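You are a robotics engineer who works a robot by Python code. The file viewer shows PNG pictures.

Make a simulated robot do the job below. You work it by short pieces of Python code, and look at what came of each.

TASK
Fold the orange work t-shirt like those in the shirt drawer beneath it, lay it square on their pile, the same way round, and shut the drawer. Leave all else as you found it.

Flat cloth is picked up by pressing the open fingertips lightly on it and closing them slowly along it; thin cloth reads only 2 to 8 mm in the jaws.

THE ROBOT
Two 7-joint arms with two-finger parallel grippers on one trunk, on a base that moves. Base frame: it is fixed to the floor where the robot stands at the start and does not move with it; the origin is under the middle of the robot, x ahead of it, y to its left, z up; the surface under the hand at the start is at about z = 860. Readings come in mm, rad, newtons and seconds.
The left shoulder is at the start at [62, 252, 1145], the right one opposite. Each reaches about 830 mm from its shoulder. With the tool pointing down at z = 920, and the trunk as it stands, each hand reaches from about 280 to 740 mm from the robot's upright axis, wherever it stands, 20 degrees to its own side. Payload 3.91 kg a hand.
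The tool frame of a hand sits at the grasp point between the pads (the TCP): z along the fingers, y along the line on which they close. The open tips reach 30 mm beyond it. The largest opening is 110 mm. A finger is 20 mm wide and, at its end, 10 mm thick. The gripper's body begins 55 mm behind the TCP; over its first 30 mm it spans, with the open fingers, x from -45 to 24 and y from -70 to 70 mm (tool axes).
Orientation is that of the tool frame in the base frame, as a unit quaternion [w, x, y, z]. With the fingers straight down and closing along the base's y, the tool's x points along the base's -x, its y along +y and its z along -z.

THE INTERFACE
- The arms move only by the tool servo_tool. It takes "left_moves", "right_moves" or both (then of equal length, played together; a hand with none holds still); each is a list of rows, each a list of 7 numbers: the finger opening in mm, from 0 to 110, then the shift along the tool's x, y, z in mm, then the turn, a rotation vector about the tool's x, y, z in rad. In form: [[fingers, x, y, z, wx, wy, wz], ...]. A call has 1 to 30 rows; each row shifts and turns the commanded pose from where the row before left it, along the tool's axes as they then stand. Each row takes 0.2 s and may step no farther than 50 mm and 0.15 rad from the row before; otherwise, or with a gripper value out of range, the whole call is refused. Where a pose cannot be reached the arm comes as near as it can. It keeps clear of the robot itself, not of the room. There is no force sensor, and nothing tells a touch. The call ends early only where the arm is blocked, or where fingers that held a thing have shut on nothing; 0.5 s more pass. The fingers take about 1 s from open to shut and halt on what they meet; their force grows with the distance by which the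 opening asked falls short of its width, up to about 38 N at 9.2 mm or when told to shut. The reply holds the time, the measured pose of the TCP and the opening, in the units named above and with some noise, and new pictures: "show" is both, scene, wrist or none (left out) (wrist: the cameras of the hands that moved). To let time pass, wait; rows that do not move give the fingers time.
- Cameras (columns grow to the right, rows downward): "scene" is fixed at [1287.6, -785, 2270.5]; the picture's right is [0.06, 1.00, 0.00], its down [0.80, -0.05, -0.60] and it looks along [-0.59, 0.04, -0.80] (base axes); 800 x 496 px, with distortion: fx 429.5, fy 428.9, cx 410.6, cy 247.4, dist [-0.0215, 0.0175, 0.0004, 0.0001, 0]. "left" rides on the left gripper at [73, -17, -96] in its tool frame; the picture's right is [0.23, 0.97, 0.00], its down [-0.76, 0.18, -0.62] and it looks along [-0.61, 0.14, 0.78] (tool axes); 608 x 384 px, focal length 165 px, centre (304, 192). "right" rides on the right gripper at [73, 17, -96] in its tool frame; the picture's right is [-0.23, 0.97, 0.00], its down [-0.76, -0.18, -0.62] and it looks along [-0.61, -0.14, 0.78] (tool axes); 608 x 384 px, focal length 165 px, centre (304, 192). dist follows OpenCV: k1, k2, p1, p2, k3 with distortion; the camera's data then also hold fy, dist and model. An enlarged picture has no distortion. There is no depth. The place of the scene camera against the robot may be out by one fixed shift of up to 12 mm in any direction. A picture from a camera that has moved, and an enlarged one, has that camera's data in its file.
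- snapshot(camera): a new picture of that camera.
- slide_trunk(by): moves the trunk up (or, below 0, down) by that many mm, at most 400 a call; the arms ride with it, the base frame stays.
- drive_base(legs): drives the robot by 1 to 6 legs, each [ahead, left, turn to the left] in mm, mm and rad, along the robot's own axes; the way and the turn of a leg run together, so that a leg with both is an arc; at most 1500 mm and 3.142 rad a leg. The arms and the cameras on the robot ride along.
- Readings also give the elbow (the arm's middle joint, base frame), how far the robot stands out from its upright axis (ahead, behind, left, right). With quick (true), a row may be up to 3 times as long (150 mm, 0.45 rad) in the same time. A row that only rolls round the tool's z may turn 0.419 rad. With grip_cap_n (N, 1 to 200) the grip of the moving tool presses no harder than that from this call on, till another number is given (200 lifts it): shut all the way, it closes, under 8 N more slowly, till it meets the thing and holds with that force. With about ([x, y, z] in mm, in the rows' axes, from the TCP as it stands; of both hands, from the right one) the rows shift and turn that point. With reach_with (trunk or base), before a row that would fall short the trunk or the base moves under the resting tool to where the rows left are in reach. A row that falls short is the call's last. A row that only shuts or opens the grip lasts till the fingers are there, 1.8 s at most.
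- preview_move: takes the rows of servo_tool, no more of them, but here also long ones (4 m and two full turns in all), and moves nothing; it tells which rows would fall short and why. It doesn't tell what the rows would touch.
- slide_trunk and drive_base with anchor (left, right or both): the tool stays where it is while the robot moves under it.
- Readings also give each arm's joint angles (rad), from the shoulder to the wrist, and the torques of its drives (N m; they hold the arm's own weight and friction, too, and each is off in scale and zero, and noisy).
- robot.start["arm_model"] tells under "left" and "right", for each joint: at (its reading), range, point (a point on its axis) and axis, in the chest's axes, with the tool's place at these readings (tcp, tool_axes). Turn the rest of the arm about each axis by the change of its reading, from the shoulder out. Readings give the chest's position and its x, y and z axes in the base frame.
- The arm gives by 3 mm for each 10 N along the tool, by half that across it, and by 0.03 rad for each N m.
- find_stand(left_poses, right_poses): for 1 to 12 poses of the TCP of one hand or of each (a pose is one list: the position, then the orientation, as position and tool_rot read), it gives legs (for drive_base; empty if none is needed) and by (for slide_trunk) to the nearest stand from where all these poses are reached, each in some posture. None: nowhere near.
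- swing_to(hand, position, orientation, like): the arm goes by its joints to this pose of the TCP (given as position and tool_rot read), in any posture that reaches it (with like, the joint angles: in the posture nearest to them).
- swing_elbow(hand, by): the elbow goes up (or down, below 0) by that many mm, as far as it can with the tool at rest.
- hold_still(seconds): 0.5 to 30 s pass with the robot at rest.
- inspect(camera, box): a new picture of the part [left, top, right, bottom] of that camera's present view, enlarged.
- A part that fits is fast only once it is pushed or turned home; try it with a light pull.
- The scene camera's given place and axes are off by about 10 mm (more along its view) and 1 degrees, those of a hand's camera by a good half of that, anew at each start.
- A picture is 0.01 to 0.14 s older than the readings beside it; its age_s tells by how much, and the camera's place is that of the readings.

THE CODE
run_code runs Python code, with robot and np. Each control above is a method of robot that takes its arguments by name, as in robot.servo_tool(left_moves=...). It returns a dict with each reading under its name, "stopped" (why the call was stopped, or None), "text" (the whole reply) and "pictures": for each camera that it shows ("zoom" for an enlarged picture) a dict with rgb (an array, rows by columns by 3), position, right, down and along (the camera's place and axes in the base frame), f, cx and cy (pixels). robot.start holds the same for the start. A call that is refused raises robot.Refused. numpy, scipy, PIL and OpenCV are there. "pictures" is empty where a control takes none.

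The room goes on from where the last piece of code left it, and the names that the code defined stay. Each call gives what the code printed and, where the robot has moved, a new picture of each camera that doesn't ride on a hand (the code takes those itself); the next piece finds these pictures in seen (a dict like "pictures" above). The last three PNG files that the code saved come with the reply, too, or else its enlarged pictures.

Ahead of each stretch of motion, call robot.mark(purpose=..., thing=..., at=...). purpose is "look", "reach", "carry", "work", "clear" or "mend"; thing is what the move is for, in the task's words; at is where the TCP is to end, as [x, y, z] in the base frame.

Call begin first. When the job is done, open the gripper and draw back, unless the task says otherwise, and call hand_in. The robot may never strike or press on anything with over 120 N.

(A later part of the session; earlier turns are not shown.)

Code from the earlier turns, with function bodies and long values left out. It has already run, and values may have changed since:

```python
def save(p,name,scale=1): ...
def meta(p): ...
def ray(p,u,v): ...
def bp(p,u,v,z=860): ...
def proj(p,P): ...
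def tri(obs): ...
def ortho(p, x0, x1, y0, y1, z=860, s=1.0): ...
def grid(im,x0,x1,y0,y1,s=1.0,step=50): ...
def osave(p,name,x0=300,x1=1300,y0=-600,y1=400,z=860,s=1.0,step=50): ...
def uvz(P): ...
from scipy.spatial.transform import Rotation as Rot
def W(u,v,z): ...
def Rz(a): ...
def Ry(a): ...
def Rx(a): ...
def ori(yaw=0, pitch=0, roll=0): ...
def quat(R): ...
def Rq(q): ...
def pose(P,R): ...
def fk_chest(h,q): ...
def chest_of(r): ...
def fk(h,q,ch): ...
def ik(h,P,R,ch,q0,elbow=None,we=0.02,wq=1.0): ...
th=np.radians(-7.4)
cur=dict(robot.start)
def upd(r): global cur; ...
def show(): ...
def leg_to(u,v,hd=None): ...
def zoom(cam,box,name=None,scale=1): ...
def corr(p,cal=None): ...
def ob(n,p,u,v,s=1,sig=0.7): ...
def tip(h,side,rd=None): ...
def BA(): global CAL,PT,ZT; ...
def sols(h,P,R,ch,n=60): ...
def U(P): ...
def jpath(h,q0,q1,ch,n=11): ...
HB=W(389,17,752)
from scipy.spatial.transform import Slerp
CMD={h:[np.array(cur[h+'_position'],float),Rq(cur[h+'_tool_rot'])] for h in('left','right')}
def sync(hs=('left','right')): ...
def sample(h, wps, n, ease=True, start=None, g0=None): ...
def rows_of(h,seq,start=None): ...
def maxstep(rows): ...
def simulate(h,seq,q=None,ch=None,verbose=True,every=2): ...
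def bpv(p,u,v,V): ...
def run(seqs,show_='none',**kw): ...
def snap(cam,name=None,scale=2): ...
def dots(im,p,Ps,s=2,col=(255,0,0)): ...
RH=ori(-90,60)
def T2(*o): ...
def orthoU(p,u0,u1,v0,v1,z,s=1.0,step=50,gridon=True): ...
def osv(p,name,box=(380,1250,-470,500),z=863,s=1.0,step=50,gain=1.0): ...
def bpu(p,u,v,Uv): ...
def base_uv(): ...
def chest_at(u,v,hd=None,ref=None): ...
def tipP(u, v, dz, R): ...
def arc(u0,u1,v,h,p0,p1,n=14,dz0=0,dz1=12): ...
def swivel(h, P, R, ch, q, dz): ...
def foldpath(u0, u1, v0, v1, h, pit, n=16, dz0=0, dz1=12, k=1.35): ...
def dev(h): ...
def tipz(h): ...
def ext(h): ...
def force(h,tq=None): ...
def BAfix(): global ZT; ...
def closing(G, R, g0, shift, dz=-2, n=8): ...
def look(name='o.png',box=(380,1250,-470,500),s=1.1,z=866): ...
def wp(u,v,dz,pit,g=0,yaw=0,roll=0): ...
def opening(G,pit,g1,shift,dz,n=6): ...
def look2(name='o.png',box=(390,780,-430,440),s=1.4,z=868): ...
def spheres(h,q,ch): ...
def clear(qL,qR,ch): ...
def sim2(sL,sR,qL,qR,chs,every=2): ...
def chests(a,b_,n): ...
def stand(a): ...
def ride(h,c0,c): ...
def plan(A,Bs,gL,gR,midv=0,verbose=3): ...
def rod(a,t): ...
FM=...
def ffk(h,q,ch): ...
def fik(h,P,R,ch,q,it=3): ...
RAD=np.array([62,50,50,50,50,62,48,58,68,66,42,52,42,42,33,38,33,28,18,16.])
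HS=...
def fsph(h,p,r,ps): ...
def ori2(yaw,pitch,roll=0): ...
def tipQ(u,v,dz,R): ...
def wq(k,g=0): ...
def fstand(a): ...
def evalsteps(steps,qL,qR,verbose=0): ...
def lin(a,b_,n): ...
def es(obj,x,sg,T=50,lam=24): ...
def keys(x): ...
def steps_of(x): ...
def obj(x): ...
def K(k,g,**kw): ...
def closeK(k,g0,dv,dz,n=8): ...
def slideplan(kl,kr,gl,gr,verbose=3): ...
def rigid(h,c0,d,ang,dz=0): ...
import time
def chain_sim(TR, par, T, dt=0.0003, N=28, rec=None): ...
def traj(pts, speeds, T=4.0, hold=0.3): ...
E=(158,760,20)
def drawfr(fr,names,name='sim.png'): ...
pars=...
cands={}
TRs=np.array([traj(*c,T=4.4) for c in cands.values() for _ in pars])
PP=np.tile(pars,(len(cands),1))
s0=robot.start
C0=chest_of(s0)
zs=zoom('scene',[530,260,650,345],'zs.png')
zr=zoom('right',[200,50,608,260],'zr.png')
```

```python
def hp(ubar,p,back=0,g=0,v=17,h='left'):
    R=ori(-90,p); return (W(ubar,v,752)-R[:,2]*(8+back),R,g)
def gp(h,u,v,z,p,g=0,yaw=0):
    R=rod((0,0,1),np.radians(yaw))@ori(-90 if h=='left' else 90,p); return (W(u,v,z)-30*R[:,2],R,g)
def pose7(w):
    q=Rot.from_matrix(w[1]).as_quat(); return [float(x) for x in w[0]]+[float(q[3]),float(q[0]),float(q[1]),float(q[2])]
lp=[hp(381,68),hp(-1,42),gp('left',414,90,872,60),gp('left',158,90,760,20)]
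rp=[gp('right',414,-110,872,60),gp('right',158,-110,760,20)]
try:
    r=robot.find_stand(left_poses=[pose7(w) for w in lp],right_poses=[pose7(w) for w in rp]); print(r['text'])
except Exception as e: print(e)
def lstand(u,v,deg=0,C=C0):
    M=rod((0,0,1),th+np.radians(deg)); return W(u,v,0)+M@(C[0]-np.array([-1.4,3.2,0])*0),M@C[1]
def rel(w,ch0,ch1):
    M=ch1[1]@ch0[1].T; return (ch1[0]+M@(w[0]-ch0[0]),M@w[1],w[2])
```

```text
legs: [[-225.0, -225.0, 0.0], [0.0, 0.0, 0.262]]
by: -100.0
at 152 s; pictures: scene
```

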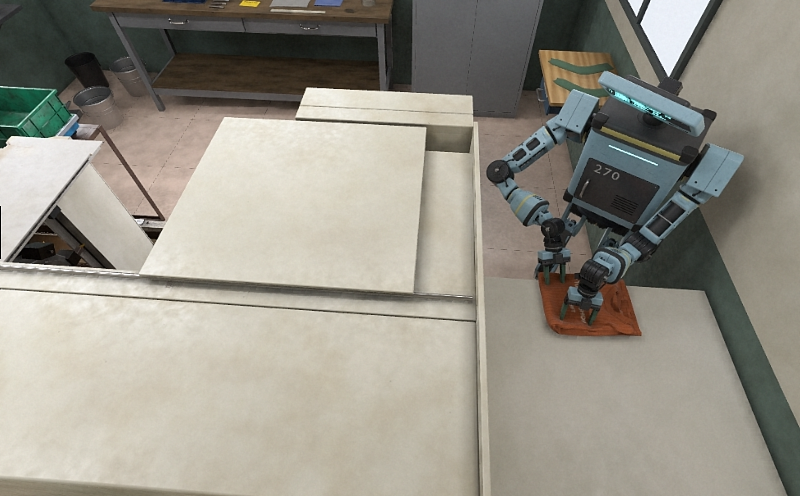

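```python
def lift_wp(h,dz,du=0,dv=0,g=None,yaw=0):
    P,R=CMD[h]; return (P+W(du,dv,dz),rod((0,0,1),np.radians(yaw))@R,cur[h+'_grip_width'] if g is None else g)
LAY=[(414,872,60),(345,908,54),(262,912,44),(180,790,24),(158,760,20)]
def plan_all(S,park,verbose=0,sw=0):
    ch0=chest_of(cur); qL=np.array(cur['left_joint angles']); qR=np.array(cur['right_joint angles']); tot=0
    def go(name,sl,sr,chs):
        nonlocal qL,qR,tot
        if not isinstance(chs,list): chs=[chs]*len(sl)
        if verbose: print('--',name)
        c,qL,qR=evalsteps(list(zip(sl,sr,chs)),qL,qR,verbose); tot+=c
        return sl[-1],sr[-1]
    sm=lambda h,st,w,n: sample(h,w,n,start=st[:2],g0=st[2])
    l,r_=go('lift',sample('left',[lift_wp('left',75,g=45)],4),sample('right',[lift_wp('right',95,g=50)],4),ch0)
    if sw: qR=swivel('right',r_[0],r_[1],ch0,qR,sw)
    b0=np.array([79.7,129.1,-31.27]); chs=[fstand(b0+(np.array(S)-b0)*t+np.array([0,0,np.degrees(th)*0])) for t in np.linspace(0,1,7)]
    l,r_=go('drive',[rel(l,chs[0],c) for c in chs[1:]],[rel(r_,chs[0],c) for c in chs[1:]],chs[1:])
    c1=lstand(*S); c0_=chs[-1]; ts=np.linspace(0,1,5)[1:]
    sl=Slerp([0,1],Rot.from_matrix([c0_[1],c1[1]]))
    l,r_=go('trunk',[(l[0]-[0,0,106*t],l[1],l[2]) for t in ts],[(r_[0]-[0,0,106*t],r_[1],r_[2]) for t in ts],[(c0_[0]+(c1[0]-c0_[0])*t,sl(t).as_matrix()) for t in ts])
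    pk=gp('right',*park,50)
    l,r_=go('to handle',sm('left',l,[hp(381,66,70,40),hp(381,66,0,30)],16),sm('right',r_,[pk],16),c1)
    l,r_=go('pull',sm('left',l,[hp(200,60),hp(-1,44)],12),[r_]*12,c1)
    up=hp(-1,44,42,32); 
    l,r_=go('to shirt',sm('left',l,[up,(up[0]+W(25,10,110),up[1],40),gp('left',250,80,925,58,50),gp('left',414,90,872,60,50)],16),sm('right',r_,[gp('right',414,-110,872,60,50)],16),c1)
    l,r_=go('lay',sm('left',l,[gp('left',u,90,z,p) for u,z,p in LAY[1:]],16),sm('right',r_,[gp('right',u,-110,z,p) for u,z,p in LAY[1:]],16),c1)
    return tot
print(uvz(fstand((79.7,129.1,-31.27))[0]),uvz(chest_of(cur)[0]),fstand((79.7,129.1,-31.27))[1][:,0],chest_of(cur)[1][:,0])
for S in((-270,35,-10),(-250,50,-16),(-265,20,0),(-280,50,-16),(-290,60,-20)):
    print(S,[round(plan_all(S,(330,-170,930,58),sw=sw)) for sw in(0,-60)])
plan_all((-270,40,-12),(330,-170,930,58),4)
```

```text
[  61.   137.4 1262.3] [  61.4  140.3 1262.7] [ 0.774 -0.621 -0.121] [ 0.777 -0.619 -0.117]
(-270, 35, -10) [577766, 484939]
(-250, 50, -16) [598455, 505917]
(-265, 20, 0) [618852, 540053]
(-280, 50, -16) [524648, 444777]
(-290, 60, -20) [485849, 421054]
-- lift
3 L [593. -50. 970.] e [ 348.  172. 1011.] [ 0.73 -0.21 -0.27  1.49 -0.27 -1.84  0.63] R [ 423. -120.  988.] e [  72. -355. 1106.] [ 1.1   0.61 -1.34  2.07  0.64 -1.1   0.71] D 61 wl 72 wr 53 tb 129 mg 0.17 err 0
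-- drive
3 L [386.   9. 970.] e [  99.  169. 1009.] [ 0.72 -0.2  -0.26  1.5  -0.27 -1.85  0.63] R [236. -96. 988.] e [ -52. -405. 1104.] [ 1.11  0.6  -1.34  2.07  0.64 -1.11  0.71] D 61 wl 111 wr 3 tb 999 mg 0.16 err 0
5 L [273.  40. 970.] e [ -31.  167. 1009.] [ 0.72 -0.2  -0.26  1.5  -0.27 -1.85  0.63] R [136. -82. 988.] e [-116. -420. 1104.] [ 1.11  0.6  -1.34  2.07  0.64 -1.11  0.71] D 61 wl 134 wr -12 tb 999 mg 0.16 err 0
-- trunk
3 L [273.  40. 864.] e [-11. 159. 867.] [ 0.91 -0.22 -0.31  1.77 -0.33 -1.98  0.6 ] R [136. -82. 882.] e [ -82. -429.  957.] [ 1.28  0.61 -1.24  2.28  0.53 -1.29  0.74] D 57 wl 144 wr -20 tb 999 mg 0.03 err 0
-- to handle
3 L [275.  38. 859.] e [ -3. 194. 860.] [ 0.91 -0.09 -0.52  1.78 -0.37 -1.92  0.39] R [ 171. -100.  895.] e [ -59. -430.  984.] [ 1.41  0.6  -1.3   2.21  0.54 -1.32  0.54] D 46 wl 144 wr -22 tb 999 mg 0.09 err 0
7 L [283.  31. 836.] e [  9. 246. 857.] [ 0.92  0.09 -0.79  1.76 -0.42 -1.74  0.13] R [ 220. -126.  914.] e [ -36. -431. 1019.] [ 1.56  0.59 -1.38  2.11  0.5  -1.32  0.25] D 12 wl 144 wr -23 tb 999 mg 0.26 err 0
11 L [300.  21. 800.] e [ 25. 294. 866.] [ 0.97  0.25 -1.04  1.69 -0.48 -1.46 -0.08] R [ 269. -152.  932.] e [ -23. -432. 1049.] [ 1.68  0.58 -1.48  1.99  0.42 -1.25 -0.03] D 77 wl 123 wr -24 tb 999 mg 0.52 err 0
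15 L [374.  17. 755.] e [ 54. 283. 886.] [ 1.08  0.24 -1.11  1.34 -0.49 -1.13 -0.09] R [ 305. -170.  946.] e [ -17. -433. 1067.] [ 1.76  0.58 -1.55  1.91  0.34 -1.17 -0.21] D 129 wl 134 wr -24 tb 999 mg 0.61 err 0
-- pull
3 L [260.  17. 756.] e [  9. 314. 858.] [ 0.91  0.31 -1.16  1.7  -0.53 -1.39 -0.14] R [ 305. -170.  946.] e [ -17. -433. 1067.] [ 1.76  0.58 -1.55  1.91  0.34 -1.17 -0.21] D 144 wl 104 wr -24 tb 999 mg 0.61 err 0
7 L [108.  17. 757.] e [-57. 323. 830.] [ 0.7   0.29 -1.28  2.02 -0.61 -1.7  -0.19] R [ 305. -170.  946.] e [ -17. -433. 1067.] [ 1.76  0.58 -1.55  1.91  0.34 -1.17 -0.21] D 186 wl 95 wr -24 tb 999 mg 0.31 err 0
11 L [ -7.  17. 758.] e [-116.  315.  816.] [ 0.54  0.24 -1.4   2.14 -0.69 -1.88 -0.19] R [ 305. -170.  946.] e [ -17. -433. 1067.] [ 1.76  0.58 -1.55  1.91  0.34 -1.17 -0.21] D 237 wl 103 wr -24 tb 999 mg 0.12 err 0
-- to shirt
3 L [-22.  23. 873.] e [-104.  258.  816.] [ 0.61  0.08 -1.44  2.41 -0.81 -2.24 -0.48] R [ 322. -158.  934.] e [  -6. -416. 1060.] [ 1.74  0.52 -1.55  1.82  0.31 -1.14 -0.21] D 184 wl 144 wr -8 tb 999 mg -0.23 err 0
7 L [ 98.  56. 931.] e [-30. 278. 836.] [ 0.79  0.17 -1.1   2.5  -0.59 -2.16 -0.67] R [ 346. -140.  916.] e [   8. -392. 1050.] [ 1.72  0.43 -1.56  1.69  0.28 -1.09 -0.2 ] D 136 wl 140 wr 16 tb 999 mg -0.15 err 0
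11 L [275.  86. 935.] e [ 23. 332. 870.] [ 0.92  0.35 -0.74  2.19 -0.26 -1.69 -0.67] R [ 371. -122.  899.] e [  20. -364. 1041.] [ 1.7   0.34 -1.57  1.54  0.24 -1.03 -0.2 ] D 111 wl 86 wr 43 tb 999 mg 0.31 err 0
15 L [388.  90. 887.] e [ 49. 326. 887.] [ 1.02  0.34 -0.69  1.77 -0.2  -1.32 -0.64] R [ 388. -110.  887.] e [  28. -343. 1035.] [ 1.68  0.27 -1.58  1.43  0.22 -0.98 -0.19] D 95 wl 91 wr 64 tb 999 mg 0.67 err 0
-- lay
3 L [329.  90. 924.] e [ 45. 328. 885.] [ 1.    0.35 -0.67  2.01 -0.12 -1.61 -0.7 ] R [ 329. -110.  924.] e [  19. -376. 1056.] [ 1.74  0.38 -1.55  1.72  0.38 -1.19 -0.22] D 95 wl 90 wr 31 tb 999 mg 0.40 err 0
7 L [236.  90. 933.] e [ 31. 312. 872.] [ 0.95  0.29 -0.67  2.25 -0.04 -1.98 -0.72] R [ 236. -110.  933.] e [   7. -402. 1067.] [ 1.77  0.47 -1.52  2.02  0.6  -1.44 -0.2 ] D 95 wl 105 wr 5 tb 999 mg 0.03 err 0
11 L [185.  90. 851.] e [-20. 319. 844.] [ 0.78  0.28 -0.67  2.23  0.03 -1.99 -0.67] R [ 185. -110.  851.] e [  -5. -402. 1034.] [ 1.66  0.47 -1.58  2.01  0.71 -1.44 -0.2 ] D 95 wl 98 wr 5 tb 999 mg 0.02 err 0
15 L [148.  90. 788.] e [-58. 328. 831.] [ 0.65  0.28 -0.68  2.18  0.07 -1.93 -0.64] R [ 148. -110.  788.] e [ -17. -399. 1006.] [ 1.57  0.47 -1.63  1.97  0.74 -1.41 -0.2 ] D 95 wl 89 wr 8 tb 999 mg 0.08 err 0
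at 152 s; pictures: none, as the robot has not moved
```

```python
def ev3(steps,qL,qR,verbose=0):
    cost=0
    for i,(l,r_,ch,uf) in enumerate(steps):
        qL,eL,p,r,ps=fik('left',l[0],l[1],ch,qL); a=fsph('left',p,r,ps)
        qR,eR,p,r,ps=fik('right',r_[0],r_[1],ch,qR); b_=fsph('right',p,r,ps)
        D=(np.linalg.norm(a[:,None]-b_[None],axis=2)-RAD[:,None]-RAD[None]).min()
        wl=480-(a[:,1]+RAD).max(); wr=(b_[:,1]-RAD).min()+470
        x=np.vstack([a[:12],b_[:12]]); rr=np.concatenate([RAD[:12]]*2)
        dd=(np.linalg.norm(x-np.clip(x,[uf,-236,700],[900,271,834]),axis=1)-rr).min()
        tb=(np.linalg.norm(x-np.clip(x,[385,-440,836],[1200,473,885]),axis=1)-rr).min()
        mg=min(min((q-FM['left'][5][:,0]).min(),(FM['left'][5][:,1]-q).min(),q[3]-0.35) for q in(qL,qR))
        pen=lambda x,m: max(0,m-x)**2
        cost+=pen(D,35)+pen(wl,45)+pen(wr,45)+pen(tb,45)+pen(dd,45)+pen(mg*300,45)+eL**2+eR**2
        if verbose and(i%verbose==verbose-1 or i==len(steps)-1): print(i,'L',uvz(l[0]).round(),'e',a[5].round(),qL.round(2),'R',uvz(r_[0]).round(),'e',b_[5].round(),qR.round(2),'D %d wl %d wr %d dr %d mg %.2f err %d'%(D,wl,wr,dd,mg,max(eL,eR)))
    return cost,qL,qR
def tstand(S,tr):
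    a=fstand(S); b=lstand(*S); t=tr/106
    return a[0]+(b[0]-a[0])*t, (Rot.from_rotvec(Rot.from_matrix(b[1]@a[1].T).as_rotvec()*t).as_matrix()@a[1])
LAY=[(414,872,60),(345,908,58),(262,912,52),(180,790,28),(158,760,20)]
VL,VR=90,-110
def lifts(x):
    return wq((x['lu'],x['lv'],x['lz'],x['ly'],x['lp'],0),45),wq((x['ru'],x['rv'],x['rz'],x['ry'],x['rp'],0),50)
def plan3(x,verbose=0):
    S=(x['su'],x['sv'],x['sh']); tr=x['tr']
    ch0=chest_of(cur); qL=np.array(cur['left_joint angles']); qR=np.array(cur['right_joint angles']); tot=0
    def go(name,sl,sr,chs,uf=420):
        nonlocal qL,qR,tot
        if not isinstance(chs,list): chs=[chs]*len(sl)
        if np.isscalar(uf): uf=[uf]*len(sl)
        if verbose: print('--',name)
        c,qL,qR=ev3(list(zip(sl,sr,chs,uf)),qL,qR,verbose); tot+=c
        return sl[-1],sr[-1]
    sm=lambda h,st,w,n: sample(h,w,n,ease=False,start=st[:2],g0=st[2])
    a,b=lifts(x)
    l,r_=go('lift',sample('left',[lift_wp('left',35),a],4),sample('right',[lift_wp('right',35),b],4),ch0)
    if x['swR']<-10: qR=fsw('right',r_,ch0,qR,x['swR'])
    b0=np.array([79.7,129.1,-31.27]); chs=[fstand(b0+(np.array(S)-b0)*t) for t in np.linspace(0,1,4)]
    l,r_=go('drive',[rel(l,chs[0],c) for c in chs[1:]],[rel(r_,chs[0],c) for c in chs[1:]],chs[1:])
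    ts=np.array([.5,1]); c1=tstand(S,tr)
    l,r_=go('trunk',[(l[0]-[0,0,tr*t],l[1],l[2]) for t in ts],[(r_[0]-[0,0,tr*t],r_[1],r_[2]) for t in ts],[tstand(S,tr*t) for t in ts])
    pk=gp('right',x['pu'],x['pv'],x['pz'],60,50)
    l,r_=go('to handle',sm('left',l,[hp(381,x['p0'],70,40,v=25),hp(381,x['p0'],0,30,v=25)],8),sm('right',r_,[pk],8),c1)
    sl=sm('left',l,[hp(-1,x['p1'],v=25)],6)
    l,r_=go('pull',sl,[r_]*6,c1,[uvz(s[0])[0]+44 for s in sl])
    up=hp(-1,x['p1'],42,32,v=25); 
    l,r_=go('to shirt',sm('left',l,[up,gp('left',x['w1u'],x['w1v'],x['w1z'],x['w1p'],40),gp('left',320,VL,890,60,50),gp('left',414,VL,872,60,50)],10),sm('right',r_,[gp('right',414,VR,872,60,50)],10),c1,37)
    if x['swL']>10: qL=fsw('left',l,c1,qL,x['swL'])
    l,r_=go('lay',sm('left',l,[gp('left',u,VL,z,p) for u,z,p in LAY[1:]],8),sm('right',r_,[gp('right',u,VR,z,p) for u,z,p in LAY[1:]],8),c1,37)
    return tot
def fsw(h,w,ch,q,dz):
    z0=ffk(h,q,ch)[2][3][2]; sg=np.sign(dz)
    for i in range(40):
        p,r,pts,ax=ffk(h,q,ch)
        if sg*(pts[3][2]-z0)>=abs(dz): break
        J=np.vstack([np.cross(ax,p-pts).T,300*ax.T]); n=np.linalg.svd(J)[2][-1]
        dzn=sum(n[j]*np.cross(ax[j],pts[3]-pts[j])[2] for j in range(3))
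        if abs(dzn)<6: break
        q=fik(h,w[0],w[1],ch,q+min(0.1,(abs(dz)-sg*(pts[3][2]-z0)+0.5)/abs(dzn))*n*np.sign(dzn)*sg,it=1)[0]
    return q
X0=dict(su=-255,sv=10,sh=-4,tr=90,lu=600,lv=-10,lz=100,ly=-15,lp=45,ru=450,rv=-150,rz=110,ry=0,rp=55,swR=-60,pu=340,pv=-150,pz=915,p0=62,p1=46,w1u=60,w1v=60,w1z=925,w1p=65,swL=0)
t0=time.time(); print(plan3(X0,3)); print(time.time()-t0)
```

```text
-- lift
2 L [585. -24. 982.] e [324. 225. 971.] [ 0.54 -0.1  -0.39  1.78 -0.36 -1.67  0.6 ] R [ 424. -136.  980.] e [  45. -348. 1078.] [ 0.96  0.64 -1.29  2.1   0.33 -1.06  0.88] D 68 wl 72 wr 59 dr 105 mg 0.30 err 0
3 L [580.  -4. 987.] e [315. 254. 957.] [ 0.46 -0.03 -0.43  1.9  -0.38 -1.61  0.59] R [ 425. -150.  994.] e [  36. -350. 1076.] [ 0.94  0.66 -1.26  2.13  0.26 -1.06  0.94] D 91 wl 72 wr 57 dr 99 mg 0.37 err 0
-- drive
2 L [250. 120. 987.] e [-103.  228.  956.] [ 0.46 -0.03 -0.42  1.92 -0.38 -1.61  0.59] R [180. -80. 994.] e [-113. -403. 1014.] [ 0.67  0.53 -0.94  2.13  0.26 -1.14  0.64] D 91 wl 159 wr 4 dr 364 mg 0.37 err 0
-- trunk
1 L [250. 120. 897.] e [-89. 221. 844.] [ 0.62 -0.05 -0.45  2.1  -0.45 -1.68  0.54] R [180. -80. 904.] e [ -96. -400.  894.] [ 0.81  0.52 -0.89  2.3   0.17 -1.25  0.62] D 91 wl 160 wr 7 dr 307 mg 0.21 err 0
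-- to handle
2 L [264.  71. 874.] e [-57. 263. 854.] [ 0.73  0.1  -0.75  1.95 -0.49 -1.58  0.21] R [ 230. -106.  914.] e [ -40. -414.  937.] [ 1.05  0.56 -1.02  2.19  0.2  -1.34  0.28] D 55 wl 155 wr -6 dr 290 mg 0.32 err 0
5 L [295.  35. 816.] e [-19. 293. 875.] [ 0.87  0.22 -1.01  1.71 -0.46 -1.34 -0.13] R [ 281. -132.  924.] e [  -5. -422.  978.] [ 1.25  0.58 -1.16  2.06  0.16 -1.35 -0.08] D 74 wl 124 wr -13 dr 248 mg 0.46 err 0
7 L [374.  25. 756.] e [ 22. 267. 901.] [ 1.03  0.15 -1.09  1.25 -0.44 -1.   -0.2 ] R [ 314. -150.  930.] e [  11. -425. 1002.] [ 1.36  0.6  -1.27  1.96  0.1  -1.31 -0.3 ] D 104 wl 151 wr -17 dr 162 mg 0.55 err 0
-- pull
2 L [184.  25. 757.] e [-66. 318. 856.] [ 0.73  0.29 -1.19  1.86 -0.49 -1.43 -0.27] R [ 314. -150.  930.] e [  11. -425. 1002.] [ 1.36  0.6  -1.27  1.96  0.1  -1.31 -0.3 ] D 136 wl 99 wr -17 dr 148 mg 0.55 err 0
5 L [ -7.  25. 758.] e [-164.  328.  837.] [ 0.44  0.31 -1.41  2.14 -0.73 -1.72 -0.24] R [ 314. -150.  930.] e [  11. -425. 1002.] [ 1.36  0.6  -1.27  1.96  0.1  -1.31 -0.3 ] D 223 wl 89 wr -17 dr 116 mg 0.29 err 0
-- to shirt
2 L [  9.  54. 922.] e [-125.  304.  837.] [ 0.57  0.24 -1.49  2.52 -1.01 -2.   -0.6 ] R [ 336. -138.  917.] e [  21. -407.  997.] [ 1.37  0.53 -1.28  1.85  0.08 -1.26 -0.31] D 192 wl 114 wr 0 dr 103 mg -0.01 err 0
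5 L [149.  74. 927.] e [-56. 342. 866.] [ 0.75  0.37 -1.1   2.4  -0.55 -1.77 -0.56] R [ 358. -126.  904.] e [  31. -388.  994.] [ 1.37  0.47 -1.29  1.73  0.07 -1.2  -0.31] D 127 wl 75 wr 19 dr 59 mg 0.11 err 0
8 L [332.  92. 898.] e [ 11. 343. 906.] [ 0.98  0.37 -0.87  1.89 -0.18 -1.37 -0.57] R [ 381. -114.  891.] e [  40. -368.  992.] [ 1.38  0.4  -1.3   1.6   0.06 -1.14 -0.31] D 107 wl 75 wr 40 dr 42 mg 0.63 err 0
9 L [388.  90. 887.] e [ 34. 325. 919.] [ 1.06  0.32 -0.86  1.66 -0.14 -1.22 -0.58] R [ 388. -110.  887.] e [  43. -360.  991.] [ 1.39  0.38 -1.3   1.56  0.06 -1.12 -0.31] D 95 wl 93 wr 47 dr 38 mg 0.72 err 0
-- lay
2 L [265.  90. 929.] e [  5. 344. 902.] [ 0.96  0.37 -0.87  2.14 -0.11 -1.65 -0.61] R [ 265. -110.  929.] e [  21. -401.  991.] [ 1.35  0.51 -1.28  2.07  0.15 -1.52 -0.29] D 95 wl 73 wr 6 dr 42 mg 0.35 err 0
5 L [183.  90. 853.] e [-39. 343. 874.] [ 0.79  0.36 -0.87  2.2   0.04 -1.81 -0.59] R [ 183. -110.  853.] e [  -5. -405.  963.] [ 1.22  0.53 -1.3   2.15  0.35 -1.64 -0.27] D 95 wl 74 wr 3 dr 40 mg 0.19 err 0
7 L [148.  90. 788.] e [-64. 340. 862.] [ 0.71  0.34 -0.84  2.1   0.18 -1.82 -0.59] R [ 148. -110.  788.] e [ -20. -400.  945.] [ 1.15  0.52 -1.3   2.05  0.52 -1.61 -0.3 ] D 95 wl 77 wr 7 dr 20 mg 0.18 err 0
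82165.73906464243
0.07886815071105957
at 152 s; pictures: none, as the robot has not moved
```

```python
SG=dict(su=20,sv=15,sh=4,tr=12,lu=20,lv=25,lz=10,ly=6,lp=6,ru=20,rv=20,rz=10,ry=6,rp=6,swR=20,pu=15,pv=12,pz=10,p0=4,p1=4,w1u=25,w1v=20,w1z=10,w1p=6,swL=0)
BD=dict(tr=(0,150),lz=(70,170),rz=(70,170),lp=(21,70),rp=(35,75),p0=(60,78),p1=(42,75),pz=(900,980),pv=(-220,-110),pu=(250,365),w1z=(915,1000),w1p=(40,80),w1v=(20,160))
kk=list(X0); xm=np.array([X0[k] for k in kk],float); sgv=np.array([SG[k] for k in kk],float)
lo_=np.array([BD.get(k,(-1e9,1e9))[0] for k in kk]); hi_=np.array([BD.get(k,(-1e9,1e9))[1] for k in kk])
def ob3(z):
    d=dict(zip(kk,z)); return plan3(d)+4*(((z-x00)/np.maximum(sgv,1))**2).sum()
x00=xm.copy(); rng=np.random.default_rng(1); best=(ob3(xm),xm.copy()); sc=1.0
def es3(gens):
    global xm,best,sc
    for g_ in range(gens):
        Zs=np.clip(xm+sc*sgv*rng.standard_normal((20,len(kk))),lo_,hi_); c=np.array([ob3(z) for z in Zs]); o=np.argsort(c)[:6]
        w=np.log(6.5)-np.log(np.arange(1,7)); xm=w@Zs[o]/w.sum(); sc*=0.955
        if c[o[0]]<best[0]: best=(c[o[0]],Zs[o[0]].copy())
    print(best[0],ob3(xm))
es3(32); XB=dict(zip(kk,xm.round(1))); print(XB); plan3(XB,2)
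```

```text
96.80343737303083 93.44876991754614
{'su': np.float64(-287.7), 'sv': np.float64(18.5), 'sh': np.float64(-3.3), 'tr': np.float64(59.0), 'lu': np.float64(596.1), 'lv': np.float64(-31.4), 'lz': np.float64(102.4), 'ly': np.float64(-10.9), 'lp': np.float64(46.0), 'ru': np.float64(437.1), 'rv': np.float64(-147.1), 'rz': np.float64(101.2), 'ry': np.float64(-3.9), 'rp': np.float64(65.2), 'swR': np.float64(-109.1), 'pu': np.float64(334.7), 'pv': np.float64(-144.6), 'pz': np.float64(917.4), 'p0': np.float64(60.2), 'p1': np.float64(44.5), 'w1u': np.float64(64.6), 'w1v': np.float64(57.0), 'w1z': np.float64(917.1), 'w1p': np.float64(67.9), 'swL': np.float64(0.0)}
-- lift
1 L [590. -47. 963.] e [332. 193. 990.] [ 0.63 -0.17 -0.35  1.59 -0.34 -1.72  0.66] R [ 420. -124.  959.] e [  43. -342. 1068.] [ 0.93  0.62 -1.32  2.08  0.29 -1.01  0.86] D 58 wl 72 wr 65 dr 117 mg 0.23 err 0
3 L [575. -27. 989.] e [314. 232. 964.] [ 0.5  -0.09 -0.47  1.82 -0.47 -1.62  0.68] R [ 410. -145.  981.] e [   2. -333. 1042.] [ 0.75  0.67 -1.23  2.16 -0.12 -0.99  1.08] D 69 wl 72 wr 75 dr 105 mg 0.31 err 0
-- drive
1 L [354.  66. 989.] e [ 24. 227. 963.] [ 0.5  -0.08 -0.47  1.84 -0.47 -1.62  0.68] R [235. -99. 981.] e [-192. -246.  931.] [ 0.17  0.18 -0.51  2.16  0.05 -0.97  0.15] D 69 wl 119 wr 161 dr 287 mg 0.32 err 0
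2 L [223. 113. 989.] e [-129.  219.  963.] [ 0.5  -0.08 -0.47  1.84 -0.47 -1.62  0.68] R [133. -69. 981.] e [-265. -283.  931.] [ 0.17  0.18 -0.51  2.16  0.05 -0.97  0.15] D 69 wl 150 wr 124 dr 383 mg 0.32 err 0
-- trunk
1 L [223. 113. 930.] e [-120.  214.  888.] [ 0.6  -0.09 -0.49  1.96 -0.53 -1.67  0.65] R [133. -69. 922.] e [-264. -278.  864.] [ 0.25  0.17 -0.51  2.27  0.01 -1.    0.12] D 69 wl 151 wr 130 dr 347 mg 0.25 err 0
-- to handle
1 L [233.  81. 915.] e [-100.  242.  893.] [ 0.67  0.01 -0.68  1.87 -0.52 -1.6   0.4 ] R [177. -88. 925.] e [-199. -309.  877.] [ 0.45  0.26 -0.57  2.17  0.02 -1.12 -0.05] D 52 wl 151 wr 98 dr 334 mg 0.34 err 0
3 L [254.  55. 877.] e [-78. 268. 903.] [ 0.75  0.1  -0.85  1.71 -0.48 -1.45  0.16] R [ 221. -107.  927.] e [-145. -333.  901.] [ 0.64  0.33 -0.65  2.05  0.02 -1.18 -0.25] D 41 wl 150 wr 74 dr 302 mg 0.46 err 0
5 L [287.  34. 824.] e [-49. 279. 922.] [ 0.86  0.15 -1.02  1.46 -0.42 -1.21 -0.08] R [ 265. -126.  930.] e [-102. -349.  929.] [ 0.81  0.38 -0.75  1.91  0.01 -1.2  -0.46] D 61 wl 139 wr 58 dr 256 mg 0.55 err 0
7 L [374.  25. 756.] e [ -4. 218. 964.] [ 1.06 -0.03 -1.12  0.77 -0.44 -0.76 -0.11] R [ 309. -145.  932.] e [ -68. -358.  957.] [ 0.96  0.4  -0.86  1.76 -0.03 -1.17 -0.67] D 97 wl 151 wr 50 dr 159 mg 0.38 err 0
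-- pull
1 L [247.  25. 757.] e [-63. 288. 913.] [ 0.82  0.18 -1.14  1.41 -0.39 -1.14 -0.23] R [ 309. -145.  932.] e [ -68. -358.  957.] [ 0.96  0.4  -0.86  1.76 -0.03 -1.17 -0.67] D 117 wl 130 wr 50 dr 150 mg 0.58 err 0
3 L [120.  25. 757.] e [-123.  317.  887.] [ 0.62  0.26 -1.21  1.77 -0.45 -1.4  -0.24] R [ 309. -145.  932.] e [ -68. -358.  957.] [ 0.96  0.4  -0.86  1.76 -0.03 -1.17 -0.67] D 158 wl 100 wr 50 dr 125 mg 0.61 err 0
5 L [ -7.  25. 758.] e [-187.  329.  872.] [ 0.43  0.28 -1.34  1.99 -0.58 -1.59 -0.21] R [ 309. -145.  932.] e [ -68. -358.  957.] [ 0.96  0.4  -0.86  1.76 -0.03 -1.17 -0.67] D 201 wl 88 wr 50 dr 94 mg 0.41 err 0
-- to shirt
1 L [-18.  39. 861.] e [-179.  331.  874.] [ 0.46  0.29 -1.42  2.26 -0.78 -1.81 -0.35] R [ 325. -138.  923.] e [ -60. -346.  959.] [ 0.98  0.36 -0.87  1.67 -0.04 -1.12 -0.67] D 182 wl 86 wr 62 dr 89 mg 0.20 err 0
3 L [ 50.  59. 928.] e [-129.  347.  891.] [ 0.62  0.35 -1.35  2.34 -0.8  -1.77 -0.42] R [ 340. -131.  914.] e [ -52. -333.  960.] [ 1.    0.33 -0.88  1.58 -0.05 -1.07 -0.66] D 167 wl 71 wr 74 dr 85 mg 0.18 err 0
5 L [156.  72. 921.] e [-84. 359. 915.] [ 0.75  0.39 -1.13  2.17 -0.47 -1.58 -0.41] R [ 356. -124.  905.] e [ -44. -320.  963.] [ 1.03  0.28 -0.88  1.49 -0.06 -1.02 -0.66] D 121 wl 58 wr 87 dr 81 mg 0.35 err 0
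7 L [278.  88. 907.] e [-36. 353. 945.] [ 0.92  0.37 -1.    1.82 -0.21 -1.33 -0.45] R [ 372. -117.  896.] e [ -35. -306.  967.] [ 1.05  0.24 -0.89  1.38 -0.07 -0.97 -0.65] D 112 wl 65 wr 101 dr 73 mg 0.64 err 0
9 L [388.  90. 887.] e [  8. 311. 975.] [ 1.09  0.25 -0.97  1.34 -0.12 -1.03 -0.49] R [ 388. -110.  887.] e [ -26. -291.  972.] [ 1.08  0.19 -0.9   1.27 -0.08 -0.91 -0.65] D 95 wl 106 wr 116 dr 75 mg 0.59 err 0
-- lay
1 L [311.  90. 925.] e [-12. 344. 963.] [ 1.01  0.35 -0.96  1.73 -0.08 -1.33 -0.52] R [ 311. -110.  925.] e [ -55. -328.  956.] [ 0.99  0.31 -0.89  1.69 -0.03 -1.22 -0.67] D 95 wl 74 wr 79 dr 92 mg 0.68 err 0
3 L [229.  90. 928.] e [-33. 356. 948.] [ 0.93  0.38 -0.96  2.   -0.01 -1.59 -0.53] R [ 229. -110.  928.] e [ -81. -347.  942.] [ 0.9   0.37 -0.88  1.98  0.04 -1.49 -0.67] D 95 wl 61 wr 61 dr 96 mg 0.41 err 0
5 L [183.  90. 853.] e [-60. 356. 928.] [ 0.83  0.38 -0.96  1.96  0.12 -1.63 -0.52] R [ 183. -110.  853.] e [-106. -346.  925.] [ 0.8   0.38 -0.89  1.95  0.16 -1.55 -0.68] D 95 wl 62 wr 61 dr 72 mg 0.37 err 0
7 L [148.  90. 788.] e [-76. 349. 916.] [ 0.76  0.35 -0.94  1.85  0.28 -1.64 -0.54] R [ 148. -110.  788.] e [-118. -338.  915.] [ 0.75  0.35 -0.89  1.83  0.31 -1.6  -0.71] D 95 wl 68 wr 69 dr 44 mg 0.36 err 0
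at 152 s; pictures: none, as the robot has not moved
```

```python
XB.update(su=-278,sh=-3,sv=18,tr=65,p0=61,swR=-105); print(plan3(XB))
a,b=lifts(XB)
sL=sample('left',[lift_wp('left',35,g=90),a],6,g0=90); sR=sample('right',[lift_wp('right',35,g=50),b],6,g0=50)
print(maxstep(rows_of('left',sL)),maxstep(rows_of('right',sR)),[round(s[2]) for s in sL],[uvz(s[0]) for s in sL[:3]])
robot.mark(purpose='clear',thing='folded orange t-shirt',at=[float(x) for x in sL[-1][0]])
r=run({'left':sL,'right':sR}); show()
r=upd(robot.swing_elbow(hand='right',by=-105)); show()
ps=look2('o1.png',box=(330,730,-300,300),s=1.8); pa=snap('left','wl.png'); pb=snap('right','wr.png')
```

```text
467.4096597243661
(25.2, 0.109) (27.6, 0.119) [90, 84, 73, 62, 52, 45] [array([592.6, -50.5, 920.2]), array([592.2, -50. , 942.1]), array([589.7, -46.7, 962.7])]
left tcp [574.9 -27.8 989.8] elbow [312.8 230.2 964. ] grip 45.3 q [0.503, -0.094, -0.468, 1.826, -0.476, -1.623, 0.677]
right tcp [ 409.9 -145.8  980. ] elbow [   0.7 -331.7 1040. ] grip 49.9 q [0.744, 0.665, -1.22, 2.161, -0.119, -0.986, 1.07]
base [ 79.7 129.1   0. ] -38.674651171330574 chest [  62.1  139.4 1262.5] [0.7766, -0.6187, -0.1189] trunk [-514.0, 0.0] out [550.0, 280.0, 310.0, 510.0] stopped None t 154.7
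left tcp [574.5 -28.  988.5] elbow [312.8 231.2 964.1] grip 45.3 q [0.497, -0.091, -0.473, 1.824, -0.482, -1.614, 0.681]
right tcp [ 409.9 -145.6  979.4] elbow [ -43.3 -179.1  940. ] grip 49.9 q [0.209, 0.278, -0.585, 2.159, 0.028, -0.955, 0.286]
base [ 79.7 129.1   0. ] -38.674651171330574 chest [  61.8  139.3 1262.8] [0.7768, -0.6188, -0.1171] trunk [-514.0, 0.0] out [550.0, 280.0, 310.0, 400.0] stopped None t 156.4
at 156 s; pictures: scene, o1.png, wl.png, wr.png
```

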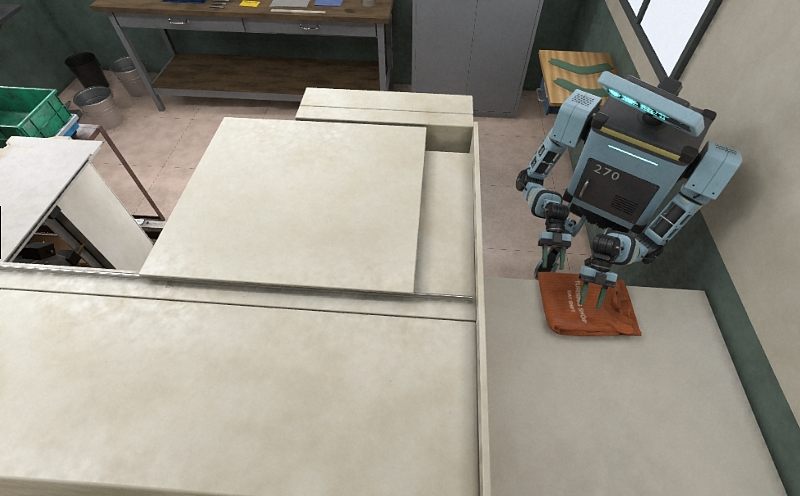

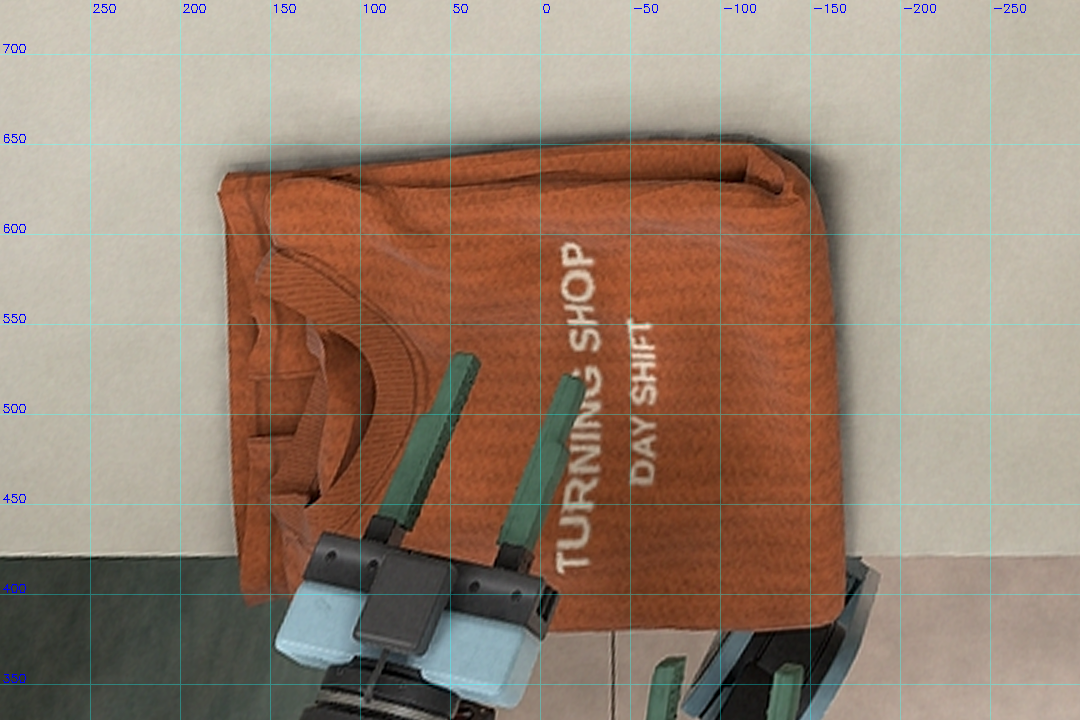

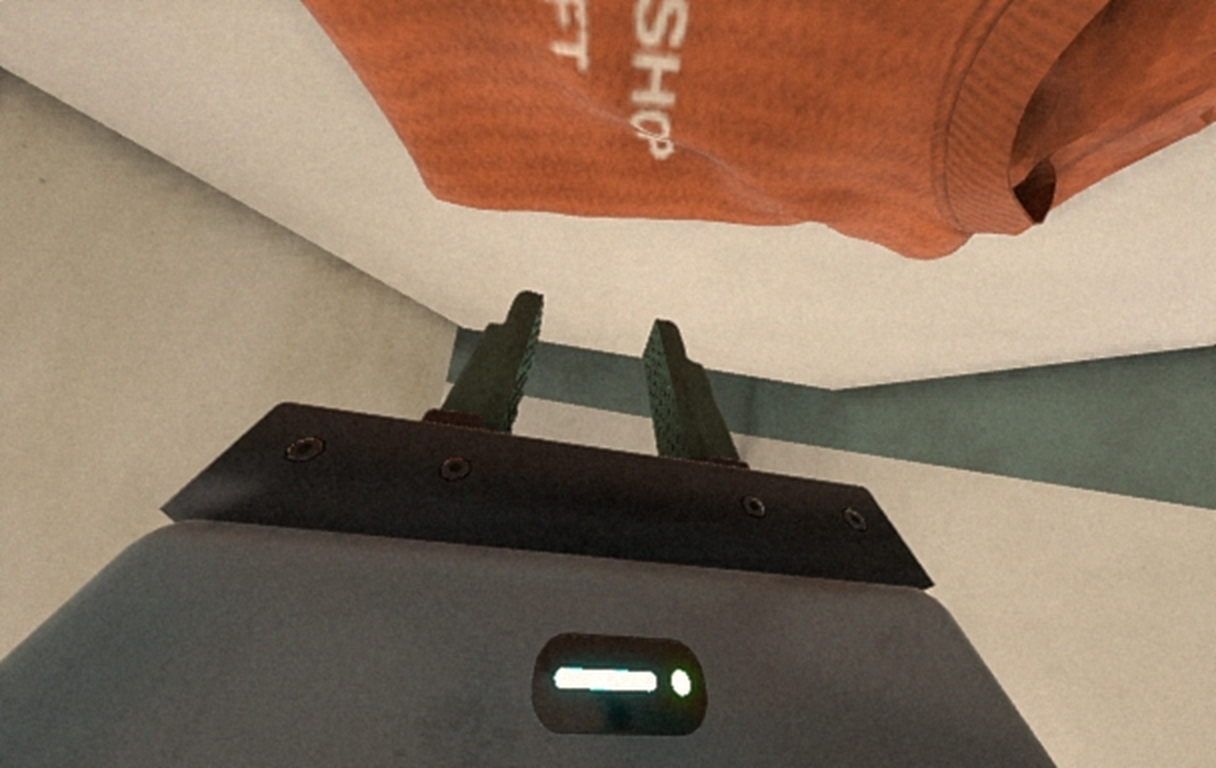

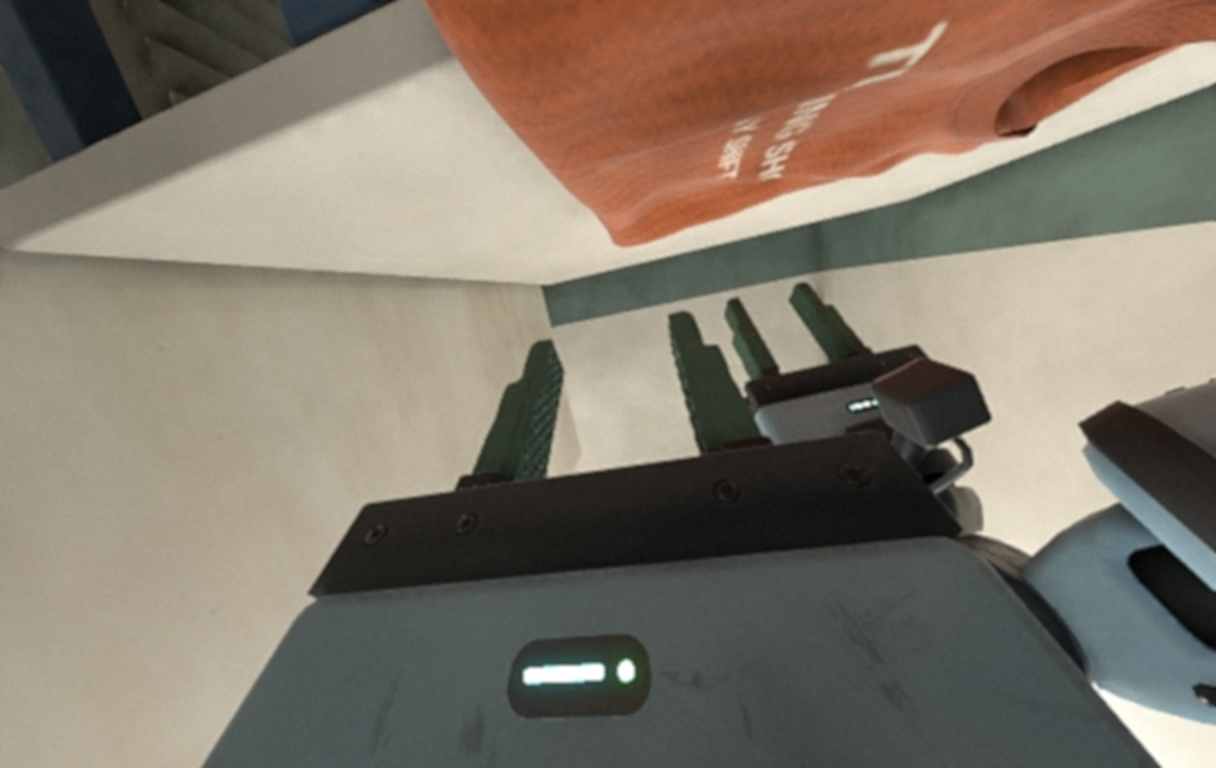

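```python
leg=leg_to(-278,18,th+np.radians(-3)); print(leg)
robot.mark(purpose='reach',thing='shirt drawer handle',at=[float(x) for x in hp(381,61,v=22)[0]])
r=upd(robot.drive_base(legs=[leg])); show()
if not r['stopped']:
    r=upd(robot.slide_trunk(by=-65)); show()
sync()
ps=look2('o1.png',box=(330,730,-300,300),s=1.8); pa=snap('left','wl.png'); pb=snap('right','wr.png')
```

```text
[-312.2566581240517, -213.7825849372219, 0.49348575779258974]
left tcp [225.6 119.4 990.1] elbow [-125.5  227.5  963.9] grip 45.3 q [0.497, -0.091, -0.473, 1.826, -0.482, -1.614, 0.681]
right tcp [134.8 -61.4 980.5] elbow [-248.2 -301.5  939.9] grip 49.9 q [0.211, 0.278, -0.586, 2.159, 0.026, -0.956, 0.288]
base [-285.1   29.5    0. ] -10.599719209920229 chest [-306.2   27.9 1262.9] [0.976, -0.185, -0.1151] trunk [-515.0, 0.0] out [540.0, 280.0, 310.0, 400.0] stopped None t 158.7
left tcp [228.1 120.5 925.6] elbow [-114.5  221.   881. ] grip 45.3 q [0.628, -0.106, -0.494, 1.99, -0.55, -1.672, 0.635]
right tcp [136.8 -60.2 916.5] elbow [-258.9 -273.6  861. ] grip 49.9 q [0.274, 0.19, -0.525, 2.293, -0.012, -0.986, 0.143]
base [-285.1   29.6    0. ] -10.599719209920229 chest [-257.2   26.8 1199.1] [0.9192, -0.1744, -0.353] trunk [-450.0, 65.0] out [550.0, 280.0, 310.0, 370.0] stopped None t 160.1
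at 160 s; pictures: scene, o1.png, wl.png, wr.png
```

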